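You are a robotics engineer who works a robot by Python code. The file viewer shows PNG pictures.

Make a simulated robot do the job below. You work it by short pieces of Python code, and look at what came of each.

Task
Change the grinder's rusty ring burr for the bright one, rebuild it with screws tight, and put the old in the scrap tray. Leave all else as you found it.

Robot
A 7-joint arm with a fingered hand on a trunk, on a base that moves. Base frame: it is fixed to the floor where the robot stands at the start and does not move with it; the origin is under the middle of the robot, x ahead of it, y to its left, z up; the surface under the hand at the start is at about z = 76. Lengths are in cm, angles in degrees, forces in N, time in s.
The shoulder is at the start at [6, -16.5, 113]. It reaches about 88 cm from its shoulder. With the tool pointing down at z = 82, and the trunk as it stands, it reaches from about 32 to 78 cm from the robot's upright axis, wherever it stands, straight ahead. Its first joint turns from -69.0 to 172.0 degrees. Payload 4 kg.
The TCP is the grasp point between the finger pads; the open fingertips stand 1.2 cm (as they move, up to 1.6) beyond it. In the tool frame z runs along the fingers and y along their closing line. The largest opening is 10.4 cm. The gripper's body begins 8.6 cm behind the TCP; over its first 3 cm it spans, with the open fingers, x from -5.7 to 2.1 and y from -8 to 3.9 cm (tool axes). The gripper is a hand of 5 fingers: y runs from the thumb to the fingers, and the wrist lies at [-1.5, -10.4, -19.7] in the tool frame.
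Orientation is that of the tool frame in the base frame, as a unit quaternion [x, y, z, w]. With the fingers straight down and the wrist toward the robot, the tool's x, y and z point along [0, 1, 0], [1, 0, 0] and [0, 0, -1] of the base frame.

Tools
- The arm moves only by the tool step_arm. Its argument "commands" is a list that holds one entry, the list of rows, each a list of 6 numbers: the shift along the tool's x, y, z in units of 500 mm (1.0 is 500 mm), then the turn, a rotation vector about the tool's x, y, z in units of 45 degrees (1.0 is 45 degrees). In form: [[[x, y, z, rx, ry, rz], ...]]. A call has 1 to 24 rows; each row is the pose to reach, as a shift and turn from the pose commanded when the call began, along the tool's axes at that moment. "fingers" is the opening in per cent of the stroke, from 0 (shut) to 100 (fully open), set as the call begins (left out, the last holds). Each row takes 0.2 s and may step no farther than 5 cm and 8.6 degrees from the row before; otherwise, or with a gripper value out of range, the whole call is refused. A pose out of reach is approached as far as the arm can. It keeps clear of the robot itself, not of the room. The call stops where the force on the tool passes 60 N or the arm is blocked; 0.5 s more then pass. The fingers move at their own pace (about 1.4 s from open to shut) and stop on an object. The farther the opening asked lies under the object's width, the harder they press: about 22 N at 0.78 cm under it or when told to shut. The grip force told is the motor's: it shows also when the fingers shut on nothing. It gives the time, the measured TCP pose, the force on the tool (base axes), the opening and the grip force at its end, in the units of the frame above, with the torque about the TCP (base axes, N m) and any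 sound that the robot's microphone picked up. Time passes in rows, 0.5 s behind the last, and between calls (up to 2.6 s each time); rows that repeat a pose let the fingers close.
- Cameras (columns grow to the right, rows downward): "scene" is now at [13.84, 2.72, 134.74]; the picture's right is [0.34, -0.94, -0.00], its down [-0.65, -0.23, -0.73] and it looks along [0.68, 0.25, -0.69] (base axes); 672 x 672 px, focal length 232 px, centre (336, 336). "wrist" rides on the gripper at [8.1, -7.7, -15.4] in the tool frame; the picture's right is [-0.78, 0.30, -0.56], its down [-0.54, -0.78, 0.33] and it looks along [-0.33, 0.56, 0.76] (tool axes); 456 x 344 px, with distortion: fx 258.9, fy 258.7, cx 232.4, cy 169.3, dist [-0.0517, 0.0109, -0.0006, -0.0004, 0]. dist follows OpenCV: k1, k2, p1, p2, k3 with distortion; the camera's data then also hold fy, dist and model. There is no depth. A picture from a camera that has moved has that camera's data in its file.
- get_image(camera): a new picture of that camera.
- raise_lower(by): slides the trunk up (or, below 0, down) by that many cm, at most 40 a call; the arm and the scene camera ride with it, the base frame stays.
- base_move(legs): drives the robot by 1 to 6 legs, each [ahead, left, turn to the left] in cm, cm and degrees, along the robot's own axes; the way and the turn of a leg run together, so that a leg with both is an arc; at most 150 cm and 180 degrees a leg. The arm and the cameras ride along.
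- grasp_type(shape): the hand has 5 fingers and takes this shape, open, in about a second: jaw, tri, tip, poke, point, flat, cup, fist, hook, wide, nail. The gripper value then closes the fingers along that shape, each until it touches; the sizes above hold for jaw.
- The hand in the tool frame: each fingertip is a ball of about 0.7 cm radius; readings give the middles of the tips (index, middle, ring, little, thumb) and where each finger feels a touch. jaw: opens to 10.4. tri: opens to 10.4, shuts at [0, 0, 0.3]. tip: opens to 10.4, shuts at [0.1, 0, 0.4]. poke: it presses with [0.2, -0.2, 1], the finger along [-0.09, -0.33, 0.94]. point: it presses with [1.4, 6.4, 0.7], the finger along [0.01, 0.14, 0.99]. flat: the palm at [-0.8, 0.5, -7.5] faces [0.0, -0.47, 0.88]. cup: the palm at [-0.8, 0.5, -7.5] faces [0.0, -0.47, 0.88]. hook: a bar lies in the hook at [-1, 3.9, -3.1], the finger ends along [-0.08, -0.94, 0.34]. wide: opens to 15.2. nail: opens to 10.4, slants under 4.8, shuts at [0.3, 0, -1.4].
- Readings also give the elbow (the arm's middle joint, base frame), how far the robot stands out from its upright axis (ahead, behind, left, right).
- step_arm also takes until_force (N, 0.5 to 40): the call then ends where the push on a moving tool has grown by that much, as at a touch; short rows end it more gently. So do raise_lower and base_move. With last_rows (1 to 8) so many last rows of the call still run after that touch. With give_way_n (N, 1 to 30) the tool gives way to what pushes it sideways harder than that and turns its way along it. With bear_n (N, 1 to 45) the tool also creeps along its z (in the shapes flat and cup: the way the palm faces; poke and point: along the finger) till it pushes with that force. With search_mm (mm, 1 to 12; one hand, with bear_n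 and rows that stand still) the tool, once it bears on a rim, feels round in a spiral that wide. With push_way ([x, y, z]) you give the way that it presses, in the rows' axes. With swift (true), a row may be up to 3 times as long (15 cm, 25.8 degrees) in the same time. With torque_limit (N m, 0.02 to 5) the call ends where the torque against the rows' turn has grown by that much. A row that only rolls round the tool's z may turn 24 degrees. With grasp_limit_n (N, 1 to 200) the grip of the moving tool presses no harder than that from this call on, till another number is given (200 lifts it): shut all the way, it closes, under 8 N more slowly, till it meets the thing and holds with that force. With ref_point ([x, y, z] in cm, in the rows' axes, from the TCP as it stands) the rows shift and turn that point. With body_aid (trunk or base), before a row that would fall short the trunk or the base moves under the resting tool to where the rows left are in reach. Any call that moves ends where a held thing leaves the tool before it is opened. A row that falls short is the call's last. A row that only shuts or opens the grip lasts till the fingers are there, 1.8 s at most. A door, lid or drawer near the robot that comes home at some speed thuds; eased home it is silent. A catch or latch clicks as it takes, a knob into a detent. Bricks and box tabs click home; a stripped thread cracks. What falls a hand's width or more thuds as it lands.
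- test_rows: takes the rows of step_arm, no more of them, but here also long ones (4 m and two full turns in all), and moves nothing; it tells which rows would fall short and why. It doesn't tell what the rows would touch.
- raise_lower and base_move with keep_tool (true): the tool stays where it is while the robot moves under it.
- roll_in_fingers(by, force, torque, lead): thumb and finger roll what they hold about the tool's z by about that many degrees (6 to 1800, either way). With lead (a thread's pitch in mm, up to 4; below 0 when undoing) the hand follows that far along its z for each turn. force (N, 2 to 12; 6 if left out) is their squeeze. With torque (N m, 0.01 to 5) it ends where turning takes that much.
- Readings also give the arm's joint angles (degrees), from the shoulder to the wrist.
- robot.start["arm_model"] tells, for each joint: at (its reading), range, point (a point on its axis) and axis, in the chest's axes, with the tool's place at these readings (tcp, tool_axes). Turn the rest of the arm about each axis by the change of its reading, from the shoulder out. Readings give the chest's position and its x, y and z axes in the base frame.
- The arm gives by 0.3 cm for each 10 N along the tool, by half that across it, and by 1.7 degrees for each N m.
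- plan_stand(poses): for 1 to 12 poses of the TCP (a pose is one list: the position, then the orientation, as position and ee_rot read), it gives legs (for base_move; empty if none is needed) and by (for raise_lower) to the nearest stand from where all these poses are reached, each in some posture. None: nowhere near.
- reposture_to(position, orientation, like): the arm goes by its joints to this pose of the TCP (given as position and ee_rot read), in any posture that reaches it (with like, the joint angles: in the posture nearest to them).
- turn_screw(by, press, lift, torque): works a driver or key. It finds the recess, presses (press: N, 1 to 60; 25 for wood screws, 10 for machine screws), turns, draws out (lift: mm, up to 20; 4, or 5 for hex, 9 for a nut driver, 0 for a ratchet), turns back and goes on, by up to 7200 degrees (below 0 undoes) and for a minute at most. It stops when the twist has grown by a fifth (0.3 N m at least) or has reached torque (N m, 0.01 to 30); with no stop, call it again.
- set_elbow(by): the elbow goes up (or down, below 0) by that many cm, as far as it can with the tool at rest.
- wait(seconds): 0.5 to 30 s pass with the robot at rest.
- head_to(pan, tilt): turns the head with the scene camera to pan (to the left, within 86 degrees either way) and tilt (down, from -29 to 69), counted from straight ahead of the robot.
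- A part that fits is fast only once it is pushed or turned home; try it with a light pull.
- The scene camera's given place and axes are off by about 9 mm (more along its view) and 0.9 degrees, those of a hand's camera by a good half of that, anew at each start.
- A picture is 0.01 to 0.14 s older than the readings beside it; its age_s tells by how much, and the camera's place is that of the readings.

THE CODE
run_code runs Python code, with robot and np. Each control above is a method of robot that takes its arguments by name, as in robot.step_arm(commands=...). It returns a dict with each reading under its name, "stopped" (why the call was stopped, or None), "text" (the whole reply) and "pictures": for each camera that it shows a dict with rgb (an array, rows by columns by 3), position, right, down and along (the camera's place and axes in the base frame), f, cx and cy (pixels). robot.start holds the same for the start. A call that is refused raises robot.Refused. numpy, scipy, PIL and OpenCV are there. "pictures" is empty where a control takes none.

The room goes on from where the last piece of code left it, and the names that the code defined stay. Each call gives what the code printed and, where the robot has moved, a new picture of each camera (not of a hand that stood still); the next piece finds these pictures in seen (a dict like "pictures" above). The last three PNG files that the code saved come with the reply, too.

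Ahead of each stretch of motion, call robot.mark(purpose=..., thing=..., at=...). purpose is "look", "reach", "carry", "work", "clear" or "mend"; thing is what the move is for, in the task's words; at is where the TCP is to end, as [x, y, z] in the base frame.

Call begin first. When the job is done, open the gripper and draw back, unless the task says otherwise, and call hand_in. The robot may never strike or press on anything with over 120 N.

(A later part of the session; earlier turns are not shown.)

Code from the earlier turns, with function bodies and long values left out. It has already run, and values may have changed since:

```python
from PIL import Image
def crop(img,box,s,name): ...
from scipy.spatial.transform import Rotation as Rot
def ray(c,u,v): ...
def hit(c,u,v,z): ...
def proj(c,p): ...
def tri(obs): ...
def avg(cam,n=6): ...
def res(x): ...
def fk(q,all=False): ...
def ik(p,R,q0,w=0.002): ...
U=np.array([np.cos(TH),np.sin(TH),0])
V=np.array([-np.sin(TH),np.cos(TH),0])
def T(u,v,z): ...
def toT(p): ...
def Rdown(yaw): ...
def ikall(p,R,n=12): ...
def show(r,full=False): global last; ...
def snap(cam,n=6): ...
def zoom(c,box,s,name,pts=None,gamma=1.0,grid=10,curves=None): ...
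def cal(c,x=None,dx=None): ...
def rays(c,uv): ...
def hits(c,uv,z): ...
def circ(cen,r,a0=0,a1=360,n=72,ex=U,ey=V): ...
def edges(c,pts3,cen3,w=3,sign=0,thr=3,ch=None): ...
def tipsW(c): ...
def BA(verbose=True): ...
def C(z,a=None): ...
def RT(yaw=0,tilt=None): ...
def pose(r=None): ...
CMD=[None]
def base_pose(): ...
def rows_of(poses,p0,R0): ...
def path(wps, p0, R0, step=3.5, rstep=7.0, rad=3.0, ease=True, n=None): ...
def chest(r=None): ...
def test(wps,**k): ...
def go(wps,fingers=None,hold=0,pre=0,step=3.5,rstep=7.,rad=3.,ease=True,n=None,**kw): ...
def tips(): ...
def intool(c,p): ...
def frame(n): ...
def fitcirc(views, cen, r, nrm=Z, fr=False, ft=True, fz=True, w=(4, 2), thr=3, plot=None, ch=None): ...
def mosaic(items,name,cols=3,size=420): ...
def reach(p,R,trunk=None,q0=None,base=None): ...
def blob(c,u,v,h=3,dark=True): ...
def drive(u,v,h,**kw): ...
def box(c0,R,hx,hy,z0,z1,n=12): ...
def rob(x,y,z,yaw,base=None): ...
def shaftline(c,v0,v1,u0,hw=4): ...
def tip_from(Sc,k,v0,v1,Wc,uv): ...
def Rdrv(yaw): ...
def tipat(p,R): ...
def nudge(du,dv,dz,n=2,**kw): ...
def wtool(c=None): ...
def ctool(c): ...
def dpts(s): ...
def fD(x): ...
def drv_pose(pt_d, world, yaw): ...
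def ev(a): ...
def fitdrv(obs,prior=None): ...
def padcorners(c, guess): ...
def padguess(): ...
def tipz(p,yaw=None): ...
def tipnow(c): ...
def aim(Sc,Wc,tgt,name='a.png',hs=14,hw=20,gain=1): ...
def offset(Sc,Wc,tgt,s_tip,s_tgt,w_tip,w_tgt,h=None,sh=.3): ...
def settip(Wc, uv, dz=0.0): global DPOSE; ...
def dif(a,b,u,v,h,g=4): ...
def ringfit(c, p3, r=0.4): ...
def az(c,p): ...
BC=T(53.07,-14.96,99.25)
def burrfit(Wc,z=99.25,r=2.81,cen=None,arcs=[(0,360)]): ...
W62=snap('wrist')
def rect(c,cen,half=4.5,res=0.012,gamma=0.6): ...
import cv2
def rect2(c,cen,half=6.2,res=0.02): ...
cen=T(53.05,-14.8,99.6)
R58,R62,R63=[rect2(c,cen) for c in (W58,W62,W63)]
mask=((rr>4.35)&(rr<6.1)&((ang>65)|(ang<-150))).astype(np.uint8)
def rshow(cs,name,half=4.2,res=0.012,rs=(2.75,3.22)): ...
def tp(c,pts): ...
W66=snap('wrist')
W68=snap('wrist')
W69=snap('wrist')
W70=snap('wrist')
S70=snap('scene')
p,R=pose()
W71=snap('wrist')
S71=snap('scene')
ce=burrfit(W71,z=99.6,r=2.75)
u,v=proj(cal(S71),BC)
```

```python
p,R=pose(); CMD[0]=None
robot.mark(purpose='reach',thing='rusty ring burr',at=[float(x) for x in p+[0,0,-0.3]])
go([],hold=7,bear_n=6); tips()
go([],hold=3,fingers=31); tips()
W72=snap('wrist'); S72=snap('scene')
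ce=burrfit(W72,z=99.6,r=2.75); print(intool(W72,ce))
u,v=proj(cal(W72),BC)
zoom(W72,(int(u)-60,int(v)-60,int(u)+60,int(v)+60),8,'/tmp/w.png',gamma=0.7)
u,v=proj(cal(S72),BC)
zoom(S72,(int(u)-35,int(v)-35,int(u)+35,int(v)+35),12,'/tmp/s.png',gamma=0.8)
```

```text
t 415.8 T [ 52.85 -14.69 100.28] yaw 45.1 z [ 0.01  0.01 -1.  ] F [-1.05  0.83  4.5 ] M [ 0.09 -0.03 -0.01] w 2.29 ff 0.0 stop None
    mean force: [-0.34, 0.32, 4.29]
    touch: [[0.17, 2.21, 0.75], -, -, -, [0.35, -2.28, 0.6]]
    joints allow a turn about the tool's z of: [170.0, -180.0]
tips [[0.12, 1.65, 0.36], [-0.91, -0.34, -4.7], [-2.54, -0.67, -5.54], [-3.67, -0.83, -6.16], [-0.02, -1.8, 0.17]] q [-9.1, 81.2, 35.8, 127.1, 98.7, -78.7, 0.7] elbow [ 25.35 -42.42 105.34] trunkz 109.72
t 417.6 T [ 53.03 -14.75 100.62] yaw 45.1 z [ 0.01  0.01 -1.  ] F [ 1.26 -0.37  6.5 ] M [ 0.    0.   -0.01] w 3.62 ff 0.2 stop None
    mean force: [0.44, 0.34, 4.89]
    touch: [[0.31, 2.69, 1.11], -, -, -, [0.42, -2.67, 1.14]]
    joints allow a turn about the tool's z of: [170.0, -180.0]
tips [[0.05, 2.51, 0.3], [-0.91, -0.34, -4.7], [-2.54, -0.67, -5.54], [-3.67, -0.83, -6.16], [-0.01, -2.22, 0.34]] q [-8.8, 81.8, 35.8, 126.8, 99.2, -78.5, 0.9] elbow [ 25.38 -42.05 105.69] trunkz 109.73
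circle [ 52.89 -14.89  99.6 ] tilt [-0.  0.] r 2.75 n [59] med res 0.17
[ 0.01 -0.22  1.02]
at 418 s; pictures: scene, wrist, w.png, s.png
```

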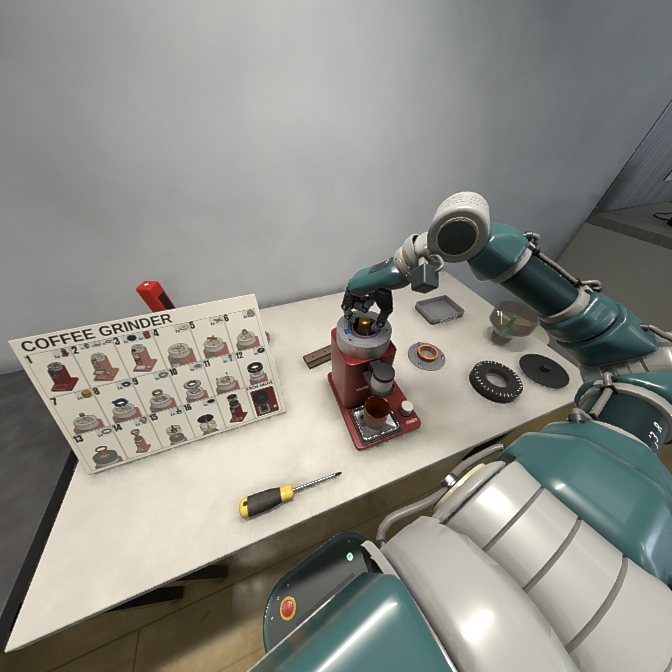

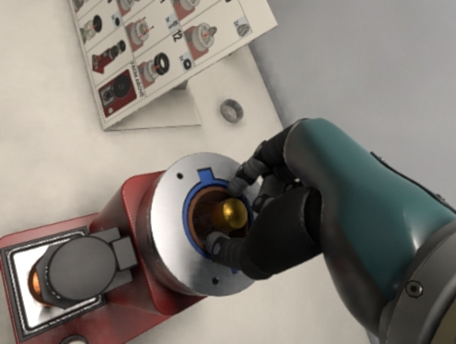

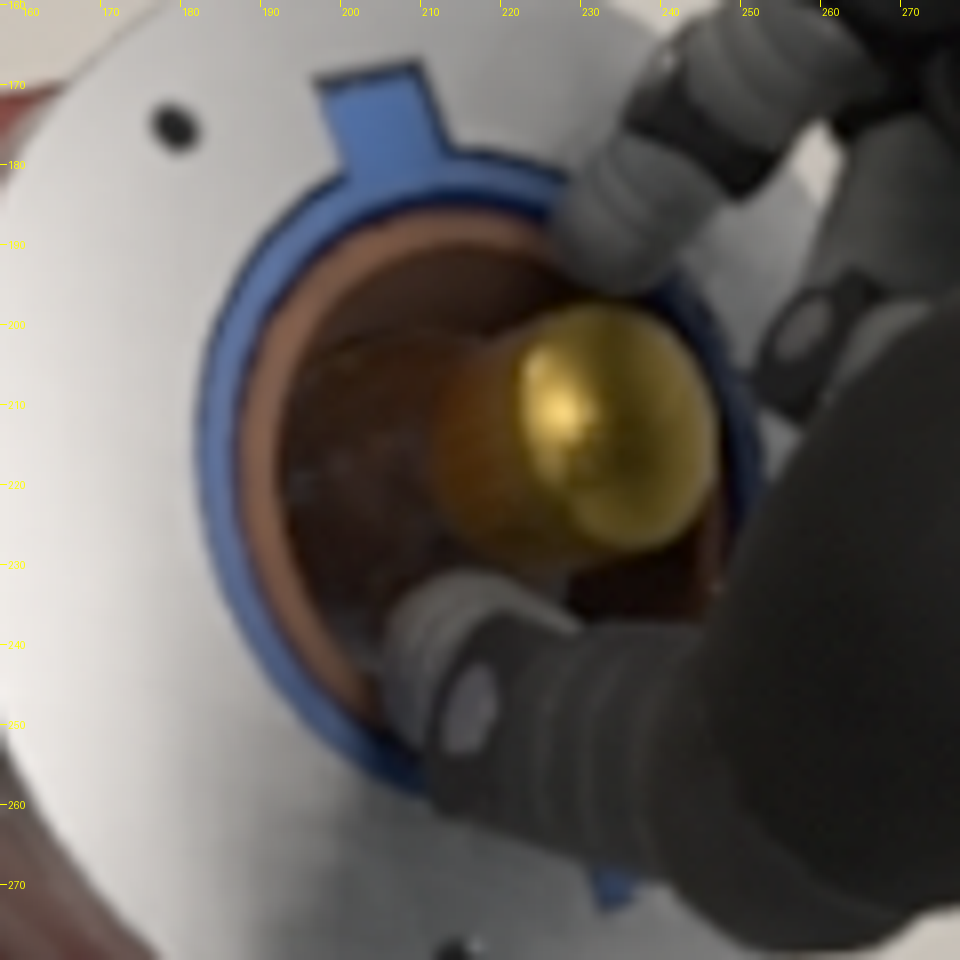

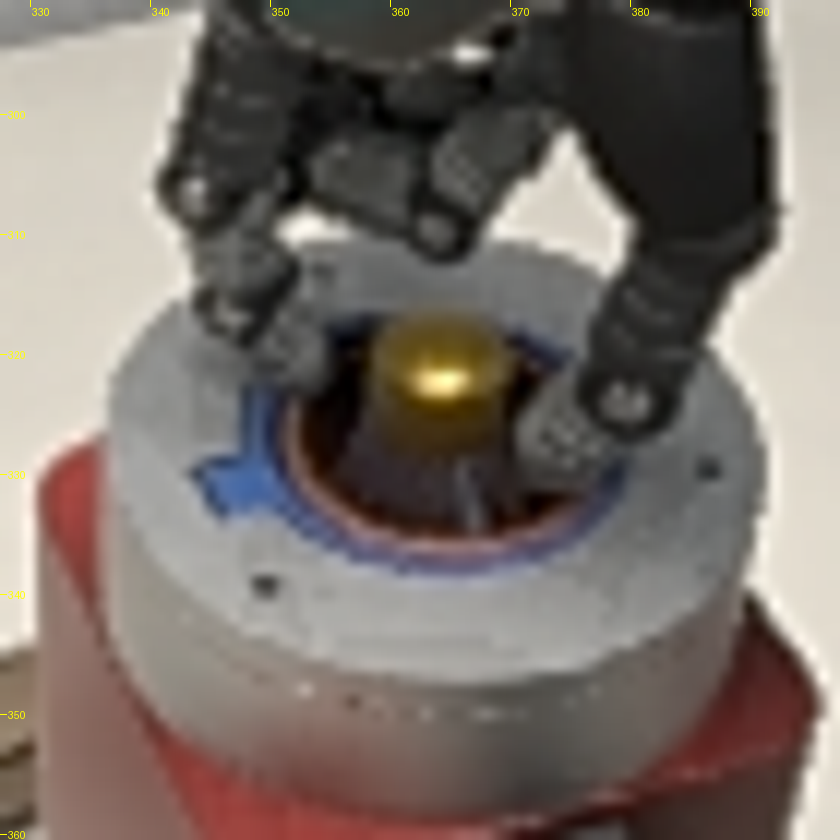

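```python
def polar(c,cen,r0=2.0,r1=4.0,nr=200,angs=np.arange(20,260,1.0)):
    cc=cal(c); rr=np.linspace(r0,r1,nr); a=np.radians(angs)
    P=cen+rr[:,None,None]*(np.cos(a)[None,:,None]*U+np.sin(a)[None,:,None]*V)
    uv=proj(cc,P.reshape(-1,3)).reshape(nr,len(a),2).astype(np.float32)
    return cv2.remap(c['rgb'].astype(np.float32),uv[...,0],uv[...,1],cv2.INTER_CUBIC),rr
def holes_centre(c):
    # centre from the two near threaded holes and the housing rim
    ce,_,_=fitcirc([(c,[(75,215)],0)],T(53.0,-14.8,99.6),5.58,ft=False,fz=False,w=(4,1.5)); return ce
ims=[]
for nm in ('W58','W62','W63','W66','W68','W69','W70','W72'):
    c=globals()[nm]
    Rk=rect2(c,cen)
    wm=np.eye(2,3,dtype=np.float32)
    a=cv2.cvtColor(R58,cv2.COLOR_RGB2GRAY).astype(np.float32); b=cv2.cvtColor(Rk,cv2.COLOR_RGB2GRAY).astype(np.float32)
    a=cv2.GaussianBlur(a,(0,0),2)-cv2.GaussianBlur(a,(0,0),12); b=cv2.GaussianBlur(b,(0,0),2)-cv2.GaussianBlur(b,(0,0),12)
    _,wm=cv2.findTransformECC(a,b,wm,cv2.MOTION_TRANSLATION,(3,200,1e-6),mask,1)
    ce=cen-wm[0,2]*0.02*V-wm[1,2]*0.02*U
    im,rr=polar(c,ce)
    o=((im.clip(0,255)/255)**0.6*255).astype(np.uint8); o=cv2.resize(o,None,fx=2,fy=1.3)
    for r_ in (2.5,2.75,3.0,3.25): o[int((r_-2)/2*200*1.3),::8]=(0,255,0)
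    cv2.putText(o,nm,(5,20),0,0.6,(255,255,0),1); ims.append(o)
    # radial profile: copper band and blue band centroids
    out=[]
    for a0 in (70,110,140,170,200):
        pr=im[:,a0-20-6:a0-20+6].mean(1)
        cu=(pr[:,0]-pr[:,2]); cu=np.clip(cu-0.5*cu.max(),0,None); bl=(pr[:,2]-pr[:,0]); bl=np.clip(bl-0.5*bl.max(),0,None)
        out.append(((cu*rr).sum()/cu.sum(),(bl*rr).sum()/bl.sum()))
    print(nm,np.array(out).round(2).T.tolist())
Image.fromarray(np.vstack([np.hstack(ims[:4]),np.hstack(ims[4:])])).save('/tmp/w.png')
```

```text
W58 [[2.53, 2.53, 2.5, 2.5, 2.5], [3.09, 3.03, 2.99, 2.97, 2.98]]
W62 [[2.54, 2.55, 2.57, 2.59, 2.61], [3.05, 3.02, 3.05, 3.07, 3.08]]
W63 [[2.58, 2.54, 2.56, 2.6, 2.62], [3.09, 3.02, 3.04, 3.07, 3.09]]
W66 [[2.54, 2.54, 2.52, 2.51, 2.51], [3.05, 3.02, 3.01, 3.0, 3.02]]
W68 [[2.57, 2.57, 2.58, 2.59, 2.56], [3.07, 3.04, 3.05, 3.06, 3.07]]
W69 [[2.5, 2.52, 2.54, 2.55, 2.56], [3.04, 3.01, 3.01, 3.01, 3.03]]
W70 [[2.4, 2.46, 2.52, 2.58, 2.65], [3.01, 3.0, 3.01, 3.02, 3.06]]
W72 [[2.38, 2.47, 2.55, 2.62, 2.68], [3.01, 3.01, 3.04, 3.06, 3.08]]
at 418 s; pictures: w.png
```

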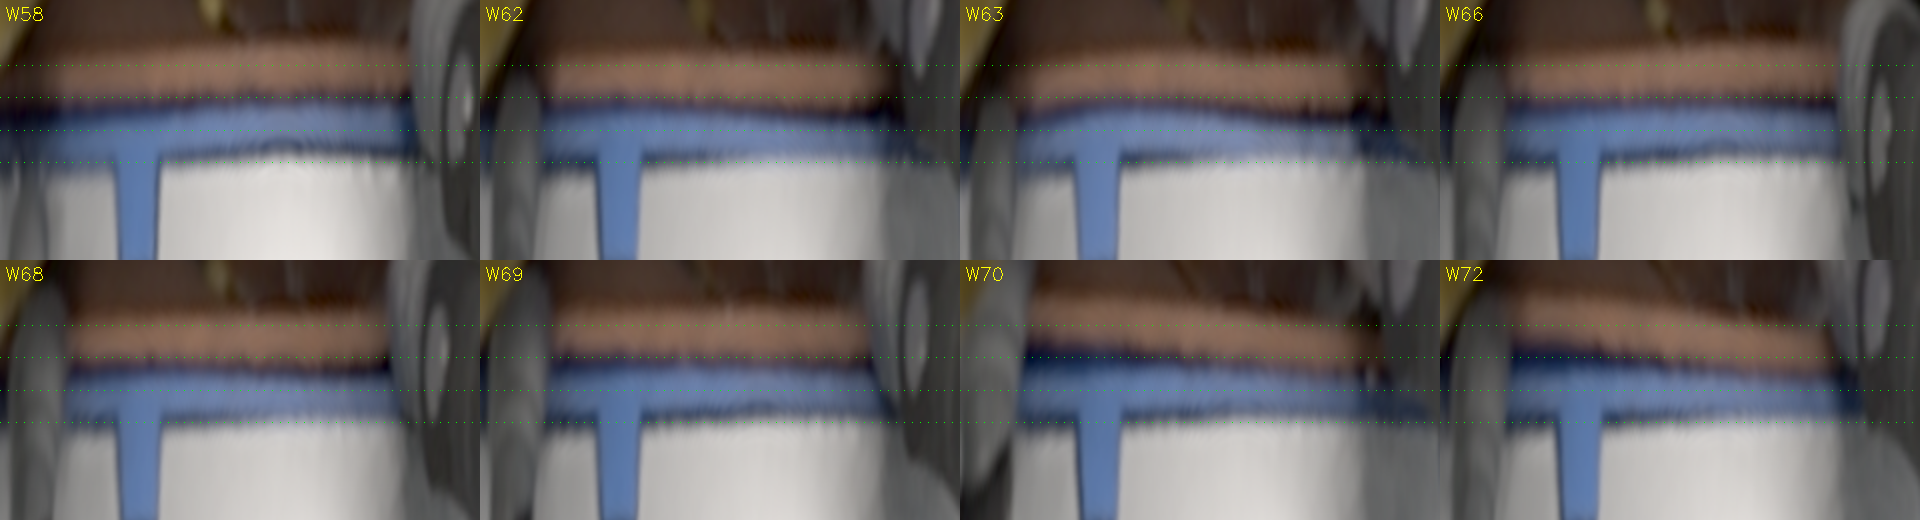

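```python
def Rx(a): return Rot.from_euler('x',a,degrees=True).as_matrix()
def Ry(a): return Rot.from_euler('y',a,degrees=True).as_matrix()
RB=RT(-40)@Ry(-20)@Rx(-0.6)
NM=np.array([0.42,-0.08,1.16])     # mid point between the two nail corners (tool frame)
# world position of the carrier's middle as the nails felt it in the last tries
for c in (W62,W66,W68,W69,W72):
    ce=burrfit(c,z=99.57,r=2.73); print(toT(ce+c['R']@np.array([0.1,-0.14,0])))
BC2=T(52.78,-14.85,99.57)
pB=BC2+[0,0,0.45]-RB@NM
print(toT(pB), reach(pB,RB))
p,R=pose(); CMD[0]=None
test([(p+[0,0,0.7],R),(pB,RB)])
RB2=RT(140)@Ry(-20); print(reach(pB,RB2))
```

```text
circle [ 52.91 -14.76  99.57] tilt [-0. -0.] r 2.73 n [43] med res 0.26
[ 52.74 -14.79  99.57]
circle [ 52.89 -14.72  99.57] tilt [-0. -0.] r 2.73 n [62] med res 0.29
[ 52.72 -14.74  99.57]
circle [ 52.95 -14.8   99.57] tilt [-0. -0.] r 2.73 n [45] med res 0.24
[ 52.78 -14.82  99.57]
circle [ 52.98 -14.86  99.57] tilt [-0.  0.] r 2.73 n [58] med res 0.19
[ 52.81 -14.89  99.57]
circle [ 52.89 -14.86  99.57] tilt [-0. -0.] r 2.73 n [50] med res 0.17
[ 52.72 -14.89  99.57]
[ 52.83 -14.89 101.25] (np.float64(0.0016378566623969568), array([-25.97, 132.58,  36.11, 128.8 ,  90.87, -97.88, 102.57]), array([ 34.1 , -30.95, 130.47]), array([ 48.08,  -3.98, 120.2 ]))
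15 every row is in reach
fingertips at the last pose, as now bent (base frame): [[56.4, 8.4, 100.4], [53.8, 10.0, 105.3], [53.2, 8.8, 106.6], [52.9, 8.1, 107.7], [51.8, 9.6, 100.3]]
(np.float64(0.0019354540735230263), array([ -33.95,  101.18,   44.91,  103.78,  142.65,  -91.74, -111.27]), array([ 29.49, -40.75, 115.53]), array([ 57.4, -25.7, 120.3]))
at 418 s; pictures: scene, wrist
```

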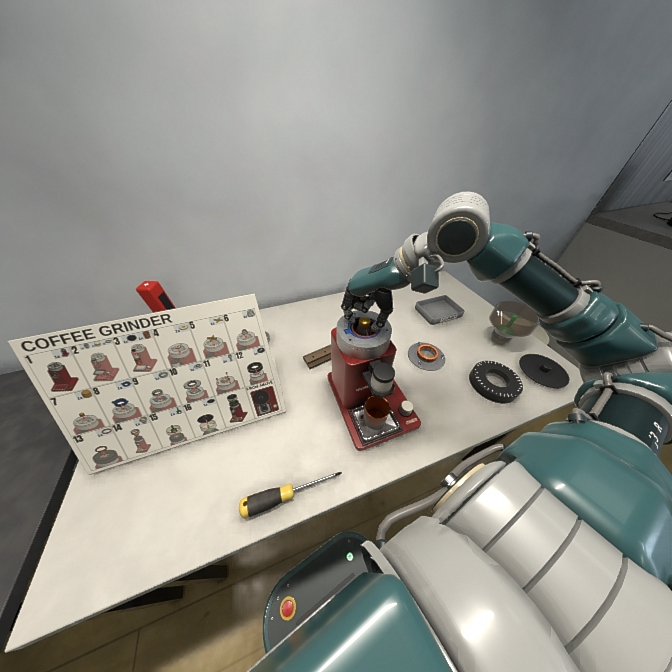

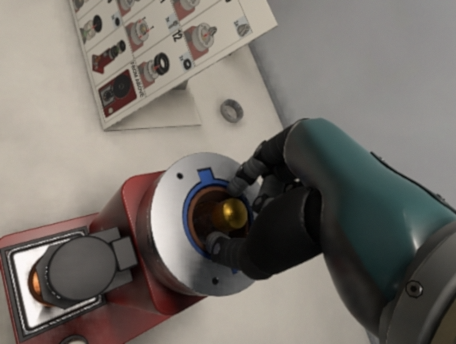

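```python
robot.mark(purpose='mend',thing='rusty ring burr',at=[float(x) for x in pB])
CMD[0]=None; p,R=pose()
go([(p+[0,0,0.9],R)],n=2,ease=False)
go([(pB+[0,0,0.5],RB),(pB,RB)],fingers=38.5,rad=0.3,hold=1)
W73=snap('wrist'); S73=snap('scene'); tips()
ce=burrfit(W73,z=99.57,r=2.73); print(intool(W73,ce))
Image.fromarray(rect(W73,ce,4.6,0.012,0.6)).save('/tmp/w.png')
```

```text
t 418.5 T [ 53.02 -14.82 100.91] yaw 45.1 z [ 0.01  0.01 -1.  ] F [-0.13 -0.27  0.3 ] M [0.02 0.   0.01] w 3.62 ff 13.5 stop None
    joints allow a turn about the tool's z of: [170.0, -180.0]
t 422.1 T [ 52.69 -14.84 100.65] yaw -39.8 z [-0.22 -0.27 -0.94] F [0.04 0.31 1.1 ] M [0.01 0.   0.  ] w 3.98 ff 0.0 stop None
    touch: [-, -, -, -, [0.18, -3.15, 1.09]]
    joints allow a turn about the tool's z of: [60.0, -230.0]
tips [[-0.03, 2.63, 0.36], [-0.89, -0.41, -4.82], [-2.45, -0.74, -5.55], [-3.67, -0.83, -6.16], [-0.14, -2.8, 0.31]] q [-26.6, 133.1, 36.1, 129.4, 90.8, -97.7, 103.7] elbow [ 34.51 -30.72 130.4 ] trunkz 109.78
circle [ 53.21 -14.66  99.57] tilt [-0.  0.] r 2.73 n [53] med res 0.26
[0.82 0.27 0.85]
at 422 s; pictures: scene, wrist, w.png
```

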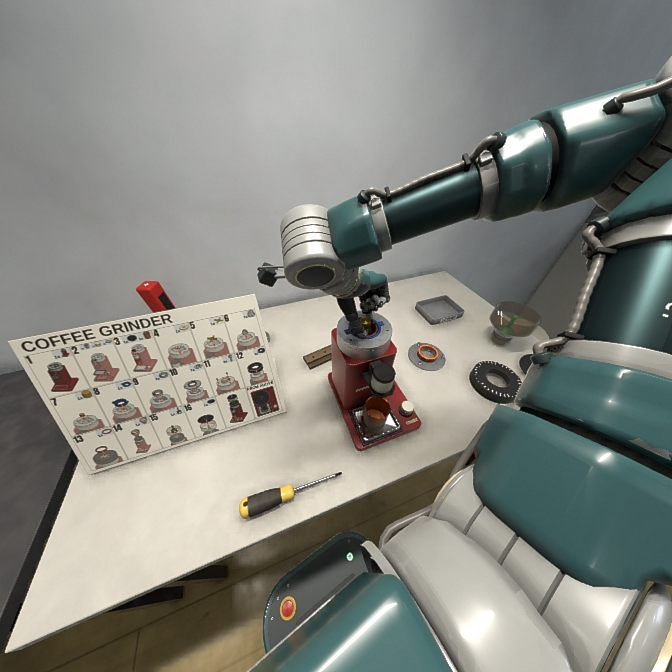

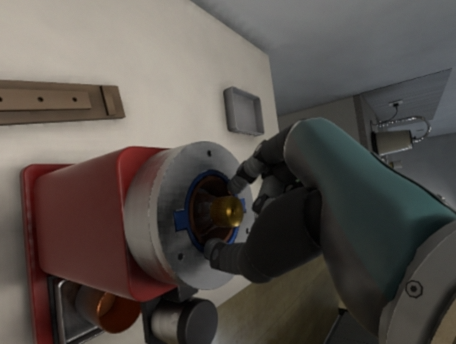

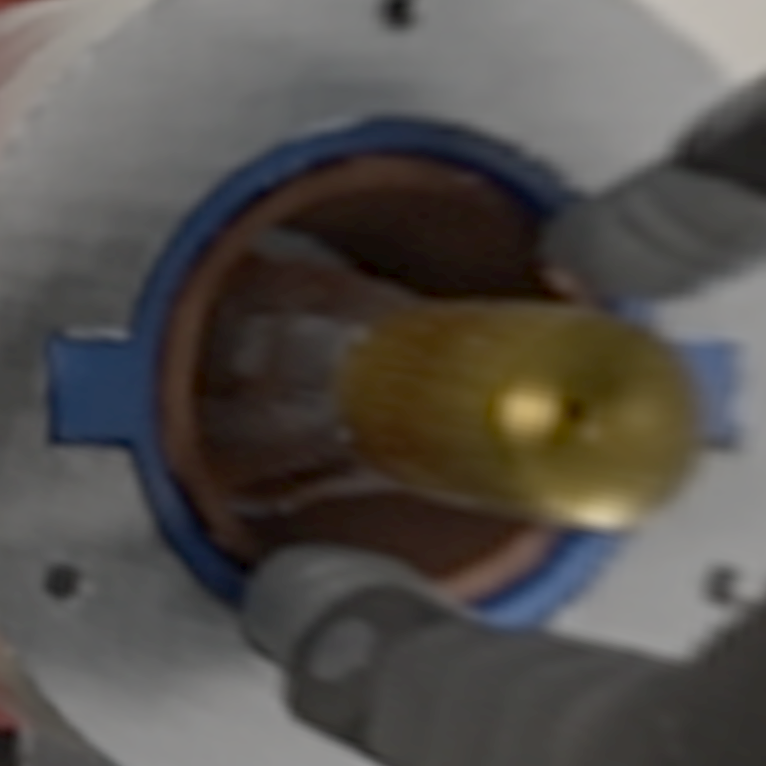

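```python
CMD[0]=None; p,R=pose()
xh=ev(50); yh=ev(-40)
def off(c,z=99.57):
    ce=burrfit(c,z=z,r=2.73)+c['R']@np.array([0.1,-0.14,0]); t=np.array(c['tips'])
    ci=c['tcp']+c['R']@(t[0]+[0.40,0.20,0.78]); ct=c['tcp']+c['R']@(t[4]+[0.38,-0.37,0.85])
    a,b=ci-ce,ct-ce
    print('index corner x %.2f y %.2f z %.2f | thumb corner x %.2f y %.2f z %.2f'%(a@xh,a@yh,ci[2],b@xh,b@yh,ct[2])); return -(a+b)/2
d=off(W73); d[2]=0
tg=p+d+[0,0,0.2]
robot.mark(purpose='reach',thing='rusty ring burr',at=[float(x) for x in tg-[0,0,0.25]])
go([(p+d*0.15+[0,0,0.3],R),(tg,R)],n=3,ease=False,rad=0.05,hold=1)
W74=snap('wrist'); tips(); off(W74)
```

```text
circle [ 53.21 -14.66  99.57] tilt [-0.  0.] r 2.73 n [53] med res 0.26
index corner x -0.61 y 2.70 z 99.47 | thumb corner x -0.76 y -3.30 z 99.45
t 423.3 T [ 53.42 -14.53 100.82] yaw -39.7 z [-0.21 -0.27 -0.94] F [0.71 0.11 0.8 ] M [-0.02  0.02 -0.02] w 4.05 ff 0.1 stop None
    touch: [-, -, -, -, [0.48, -3.24, 1.19]]
    joints allow a turn about the tool's z of: [50.0, -220.0]
tips [[-0.03, 2.63, 0.36], [-0.89, -0.41, -4.82], [-2.45, -0.74, -5.55], [-3.67, -0.83, -6.16], [-0.02, -2.81, 0.22]] q [-27.3, 134.1, 36.5, 128.0, 91.1, -97.3, 103.2] elbow [ 34.8  -29.88 130.89] trunkz 109.78
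circle [ 53.08 -14.72  99.57] tilt [-0.  0.] r 2.73 n [54] med res 0.18
index corner x 0.23 y 3.12 z 99.65 | thumb corner x 0.22 y -2.89 z 99.66
at 423 s; pictures: scene, wrist
```

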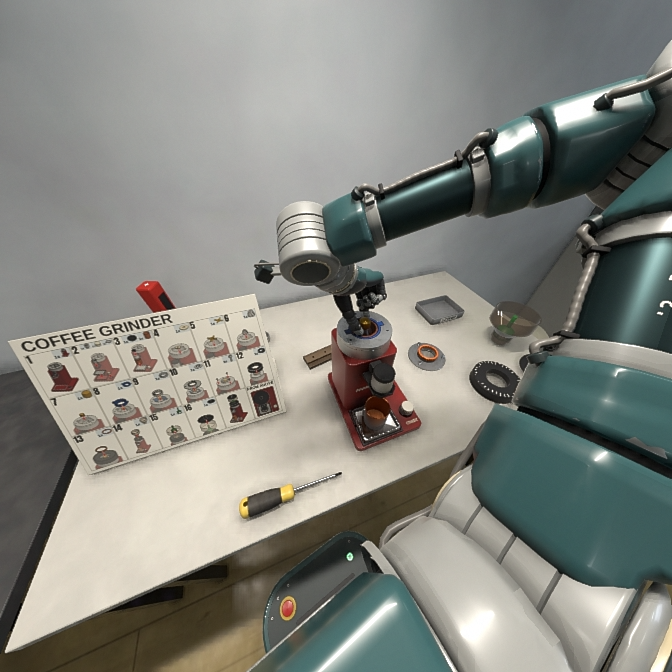

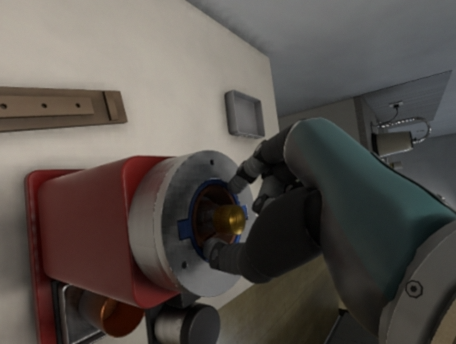

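```python
p,R=base_pose()
pw=[float(x) for x in R.T@np.array([0,0,-1.])]
robot.mark(purpose='reach',thing='rusty ring burr',at=[float(x) for x in p-[0,0,0.3]])
go([(p-0.1*xh-0.1*yh,R)],n=1,hold=7,bear_n=8,push_way=pw)
W75=snap('wrist'); tips(); off(W75)
Image.fromarray(rect(W75,burrfit(W75,z=99.57,r=2.73),4.6,0.012,0.6)).save('/tmp/w.png')
```

```text
t 425.2 T [ 53.46 -14.78 100.55] yaw -39.7 z [-0.21 -0.28 -0.94] F [ 1.82 -1.53  7.6 ] M [-0.11 -0.1   0.05] w 3.99 ff 0.1 stop None
    mean force: [1.66, -0.36, 7.26]
    touch: [[0.13, 2.99, 1.04], -, -, -, [0.32, -3.16, 0.89]]
    joints allow a turn about the tool's z of: [50.0, -220.0]
tips [[-0.03, 2.63, 0.36], [-0.89, -0.41, -4.82], [-2.45, -0.74, -5.55], [-3.67, -0.83, -6.16], [-0.03, -2.71, 0.33]] q [-27.6, 134.1, 36.3, 128.5, 90.4, -97.1, 103.9] elbow [ 34.8  -30.25 130.99] trunkz 109.79
circle [ 52.96 -14.72  99.57] tilt [-0.  0.] r 2.73 n [47] med res 0.29
index corner x 0.15 y 3.42 z 99.40 | thumb corner x 0.08 y -2.49 z 99.27
circle [ 52.96 -14.72  99.57] tilt [-0.  0.] r 2.73 n [47] med res 0.29
at 425 s; pictures: scene, wrist, w.png
```

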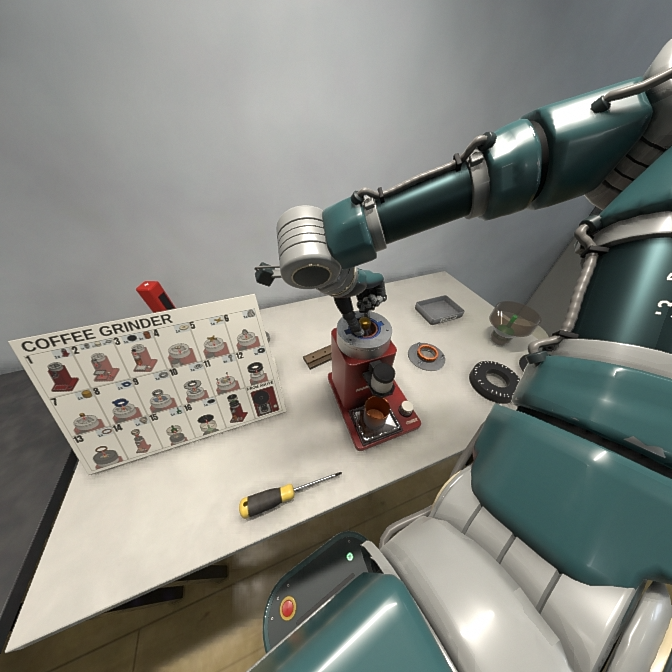

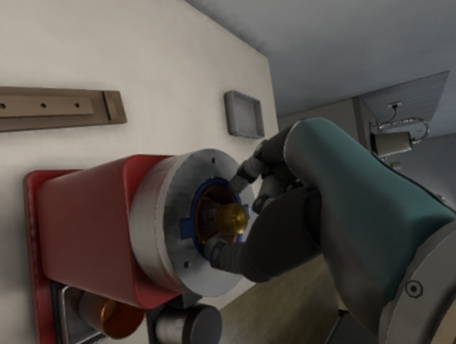

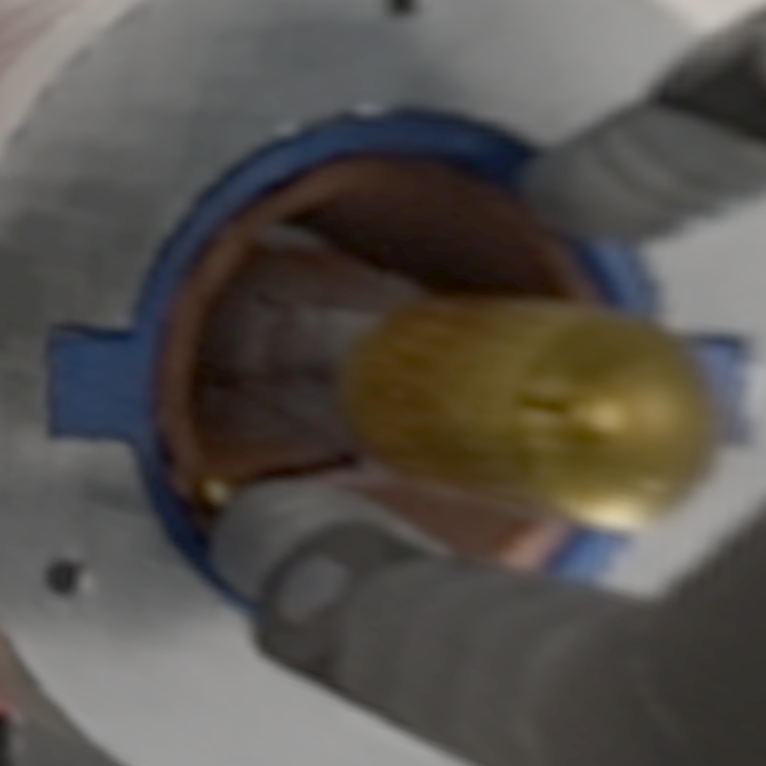

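```python
CMD[0]=None; p,R=pose()
tg=p-0.3*yh-0.1*xh+[0,0,0.65]
robot.mark(purpose='mend',thing='rusty ring burr',at=[float(x) for x in tg-[0,0,0.6]])
go([(p+[0,0,0.65],R)],n=2,ease=False)
go([(tg,R)],n=2,hold=1,fingers=29.5)
W76=snap('wrist'); tips(); d=off(W76)
```

```text
t 426.1 T [ 53.17 -14.45 101.15] yaw -39.7 z [-0.22 -0.27 -0.94] F [-0.27  0.13 -0.4 ] M [ 0.01 -0.    0.01] w 4.09 ff 0.1 stop None
    joints allow a turn about the tool's z of: [50.0, -220.0]
t 426.9 T [ 53.01 -14.45 101.02] yaw -39.8 z [-0.22 -0.27 -0.94] F [-0.26 -0.32 -0.4 ] M [0. 0. 0.] w 3.02 ff 0.0 stop None
    joints allow a turn about the tool's z of: [50.0, -220.0]
tips [[0.02, 2.24, 0.41], [-0.89, -0.41, -4.82], [-2.45, -0.74, -5.55], [-3.67, -0.83, -6.16], [-0.02, -2.31, 0.31]] q [-26.7, 134.2, 36.6, 128.8, 91.6, -97.5, 103.7] elbow [ 34.7  -29.86 131.  ] trunkz 109.78
circle [ 53.   -14.74  99.57] tilt [-0.  0.] r 2.73 n [49] med res 0.31
index corner x 0.13 y 2.41 z 99.78 | thumb corner x 0.06 y -2.71 z 99.79
at 427 s; pictures: scene, wrist
```

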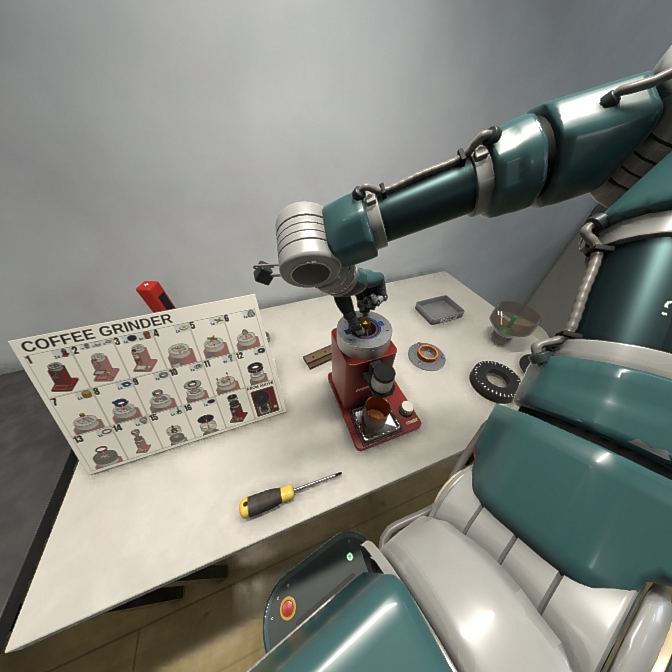

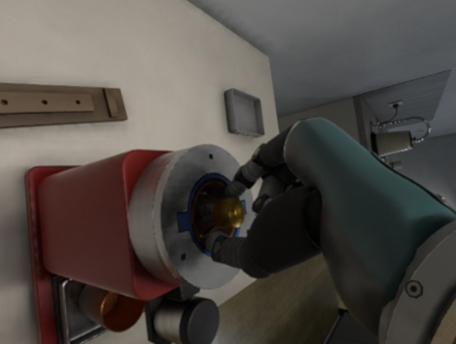

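```python
p,R=base_pose()
robot.mark(purpose='reach',thing='rusty ring burr',at=[float(x) for x in p-[0,0,0.5]])
go([],hold=7,bear_n=6,push_way=pw); tips()
W77=snap('wrist'); off(W77,99.47)
go([],hold=5,bear_n=6,push_way=pw,fingers=36); tips()
W78=snap('wrist'); off(W78,99.47)
Image.fromarray(np.hstack([rect(c,burrfit(c,z=99.47,r=2.73),4.6,0.012,0.6) for c in (W77,W78)])).save('/tmp/w.png')
```

```text
t 428.8 T [ 53.   -14.33 100.42] yaw -39.7 z [-0.22 -0.27 -0.94] F [-0.55  0.48  7.  ] M [-0.02  0.08  0.05] w 3.01 ff 0.1 stop None
    mean force: [-0.48, -0.13, 3.5]
    touch: [[0.28, 2.75, 0.82], -, -, -, [0.14, -2.46, 0.84]]
    joints allow a turn about the tool's z of: [60.0, -230.0]
tips [[-0.03, 2.11, 0.33], [-0.89, -0.41, -4.82], [-2.45, -0.74, -5.55], [-3.67, -0.83, -6.16], [-0.04, -2.19, 0.18]] q [-27.5, 134.2, 36.3, 129.0, 91.0, -96.8, 104.3] elbow [ 34.79 -30.02 130.78] trunkz 109.79
circle [ 53.17 -14.92  99.47] tilt [-0.  0.] r 2.73 n [37] med res 0.14
index corner x 0.22 y 1.95 z 99.27 | thumb corner x 0.19 y -2.92 z 99.32
t 430.5 T [ 52.99 -14.44 100.61] yaw -39.6 z [-0.21 -0.28 -0.94] F [-0.96 -1.09  8.2 ] M [-0.07 -0.05  0.04] w 3.78 ff 0.1 stop None
    mean force: [0.15, -1.06, 6.68]
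    touch: [[0.28, 2.61, 1.11], -, -, -, [0.33, -2.76, 0.89]]
    joints allow a turn about the tool's z of: [50.0, -230.0]
tips [[-0.01, 2.35, 0.28], [-0.89, -0.41, -4.82], [-2.45, -0.74, -5.55], [-3.67, -0.83, -6.16], [0.09, -2.38, 0.19]] q [-27.2, 134.3, 36.3, 129.1, 91.0, -97.1, 104.3] elbow [ 34.68 -29.76 131.03] trunkz 109.79
circle [ 53.11 -14.75  99.47] tilt [-0.  0.] r 2.73 n [43] med res 0.19
index corner x 0.09 y 2.41 z 99.51 | thumb corner x 0.13 y -2.89 z 99.44
circle [ 53.17 -14.92  99.47] tilt [-0.  0.] r 2.73 n [37] med res 0.14
circle [ 53.11 -14.75  99.47] tilt [-0.  0.] r 2.73 n [43] med res 0.19
at 430 s; pictures: scene, wrist, w.png
```

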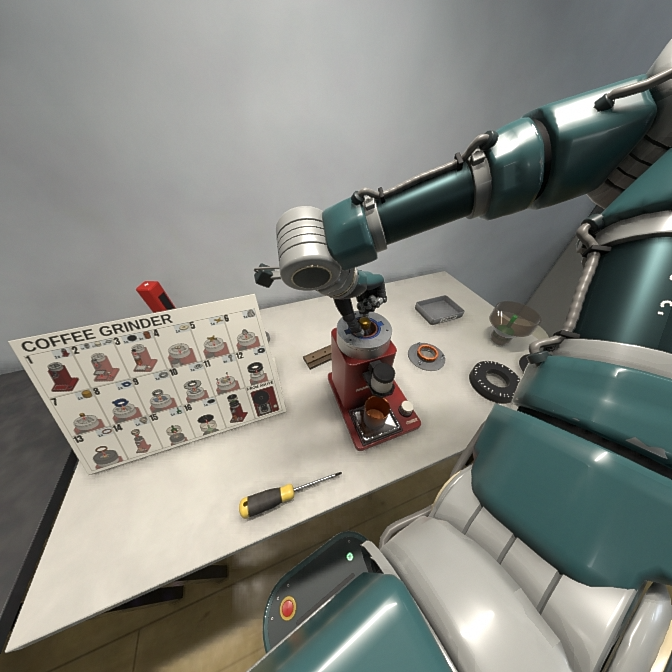

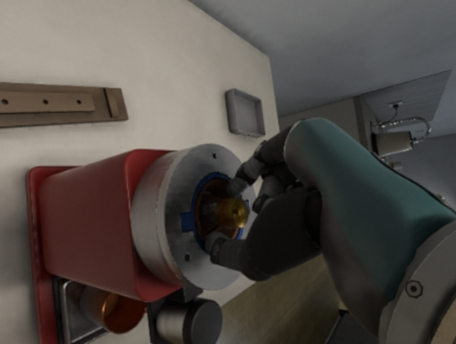

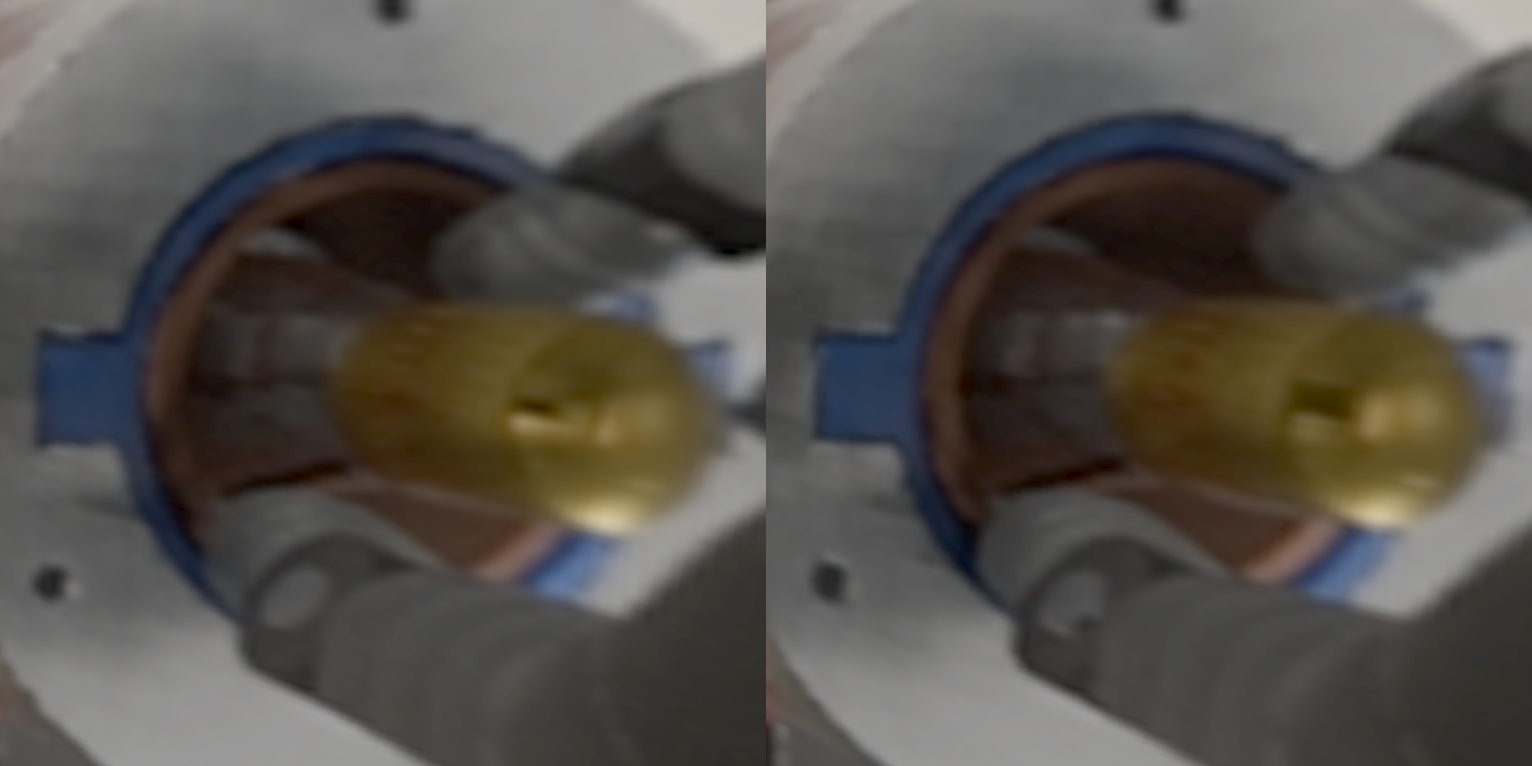

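```python
def ringpos(c,z=99.5,verbose=True,angs=None):
    ce=burrfit(c,z=z,r=2.73)
    A=np.arange(0,360,1.0); im,rr=polar(c,ce,2.0,3.8,180,A)
    return im,rr
ims=[]
for nm in ('W73','W75','W77','W78'):
    im,rr=ringpos(globals()[nm]); im=np.roll(im,110,1)
    o=((im.clip(0,255)/255*1.6).clip(0,1)**0.6*255).astype(np.uint8); o=cv2.resize(o,None,fx=4,fy=1.4)
    for r_ in (2.5,2.75,3.0,3.25): o[int((r_-2)/1.8*180*1.4),::12]=(0,255,0)
    for a in range(-90,250,30): cv2.putText(o,str(a),((a+110)*4-10,245),0,0.5,(255,255,0),1)
    cv2.putText(o,nm,(5,20),0,0.6,(255,255,0),1); ims.append(o)
Image.fromarray(np.vstack(ims)).save('/tmp/w.png')
```

```text
circle [ 53.22 -14.73  99.5 ] tilt [-0.  0.] r 2.73 n [48] med res 0.23
circle [ 52.96 -14.8   99.5 ] tilt [-0.  0.] r 2.73 n [46] med res 0.30
circle [ 53.17 -14.89  99.5 ] tilt [-0.  0.] r 2.73 n [38] med res 0.15
circle [ 53.11 -14.72  99.5 ] tilt [-0.  0.] r 2.73 n [44] med res 0.12
at 430 s; pictures: w.png
```

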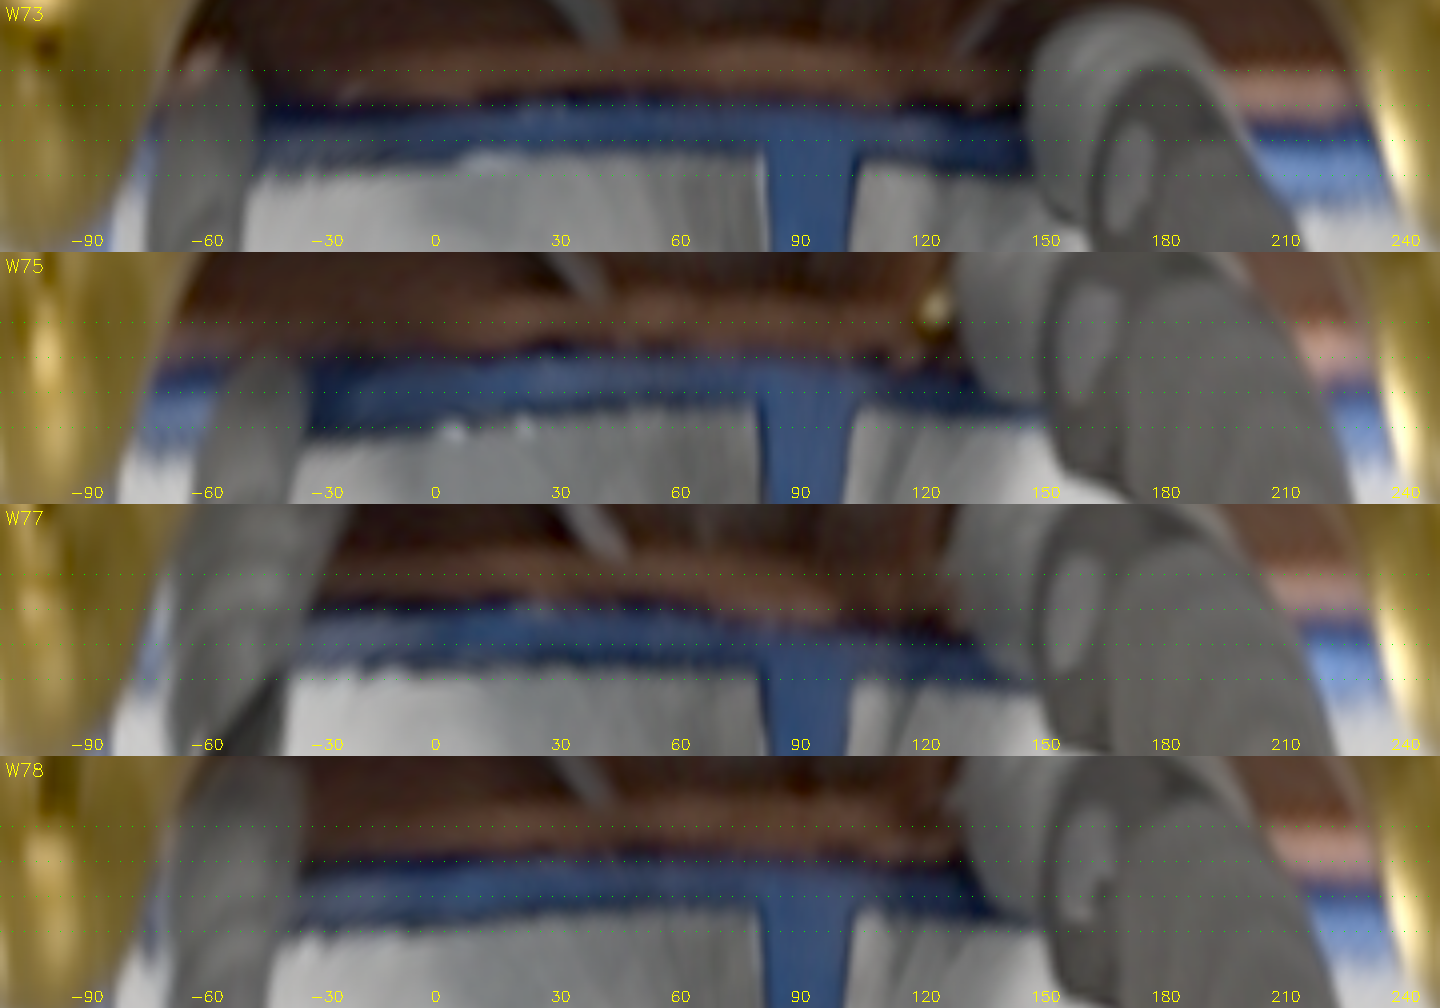

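```python
go([],hold=5,bear_n=7,push_way=pw,fingers=40.5); tips()
W79=snap('wrist'); off(W79,99.47)
Image.fromarray(np.hstack([rect(c,burrfit(c,z=99.47,r=2.73),4.6,0.012,0.6) for c in (W78,W79)])).save('/tmp/w.png')
```

```text
t 432.4 T [ 53.   -14.37 100.58] yaw -39.7 z [-0.21 -0.27 -0.94] F [-0.19  0.53  5.1 ] M [0.05 0.01 0.03] w 4.07 ff 0.1 stop None
    mean force: [1.32, 0.31, 5.57]
    touch: [[0.26, 2.84, 1.0], -, -, -, [0.31, -2.96, 0.95]]
    joints allow a turn about the tool's z of: [50.0, -230.0]
tips [[0.1, 2.48, 0.25], [-0.8, -0.26, -4.72], [-2.51, -0.66, -5.51], [-3.7, -0.84, -6.22], [-0.03, -2.71, 0.19]] q [-27.3, 134.2, 36.2, 128.9, 91.1, -96.9, 104.1] elbow [ 34.78 -29.94 130.88] trunkz 109.79
circle [ 53.12 -14.83  99.47] tilt [-0.  0.] r 2.73 n [45] med res 0.37
index corner x 0.31 y 2.44 z 99.46 | thumb corner x 0.13 y -3.32 z 99.46
circle [ 53.11 -14.75  99.47] tilt [-0.  0.] r 2.73 n [43] med res 0.19
circle [ 53.12 -14.83  99.47] tilt [-0.  0.] r 2.73 n [45] med res 0.37
at 433 s; pictures: scene, wrist, w.png
```

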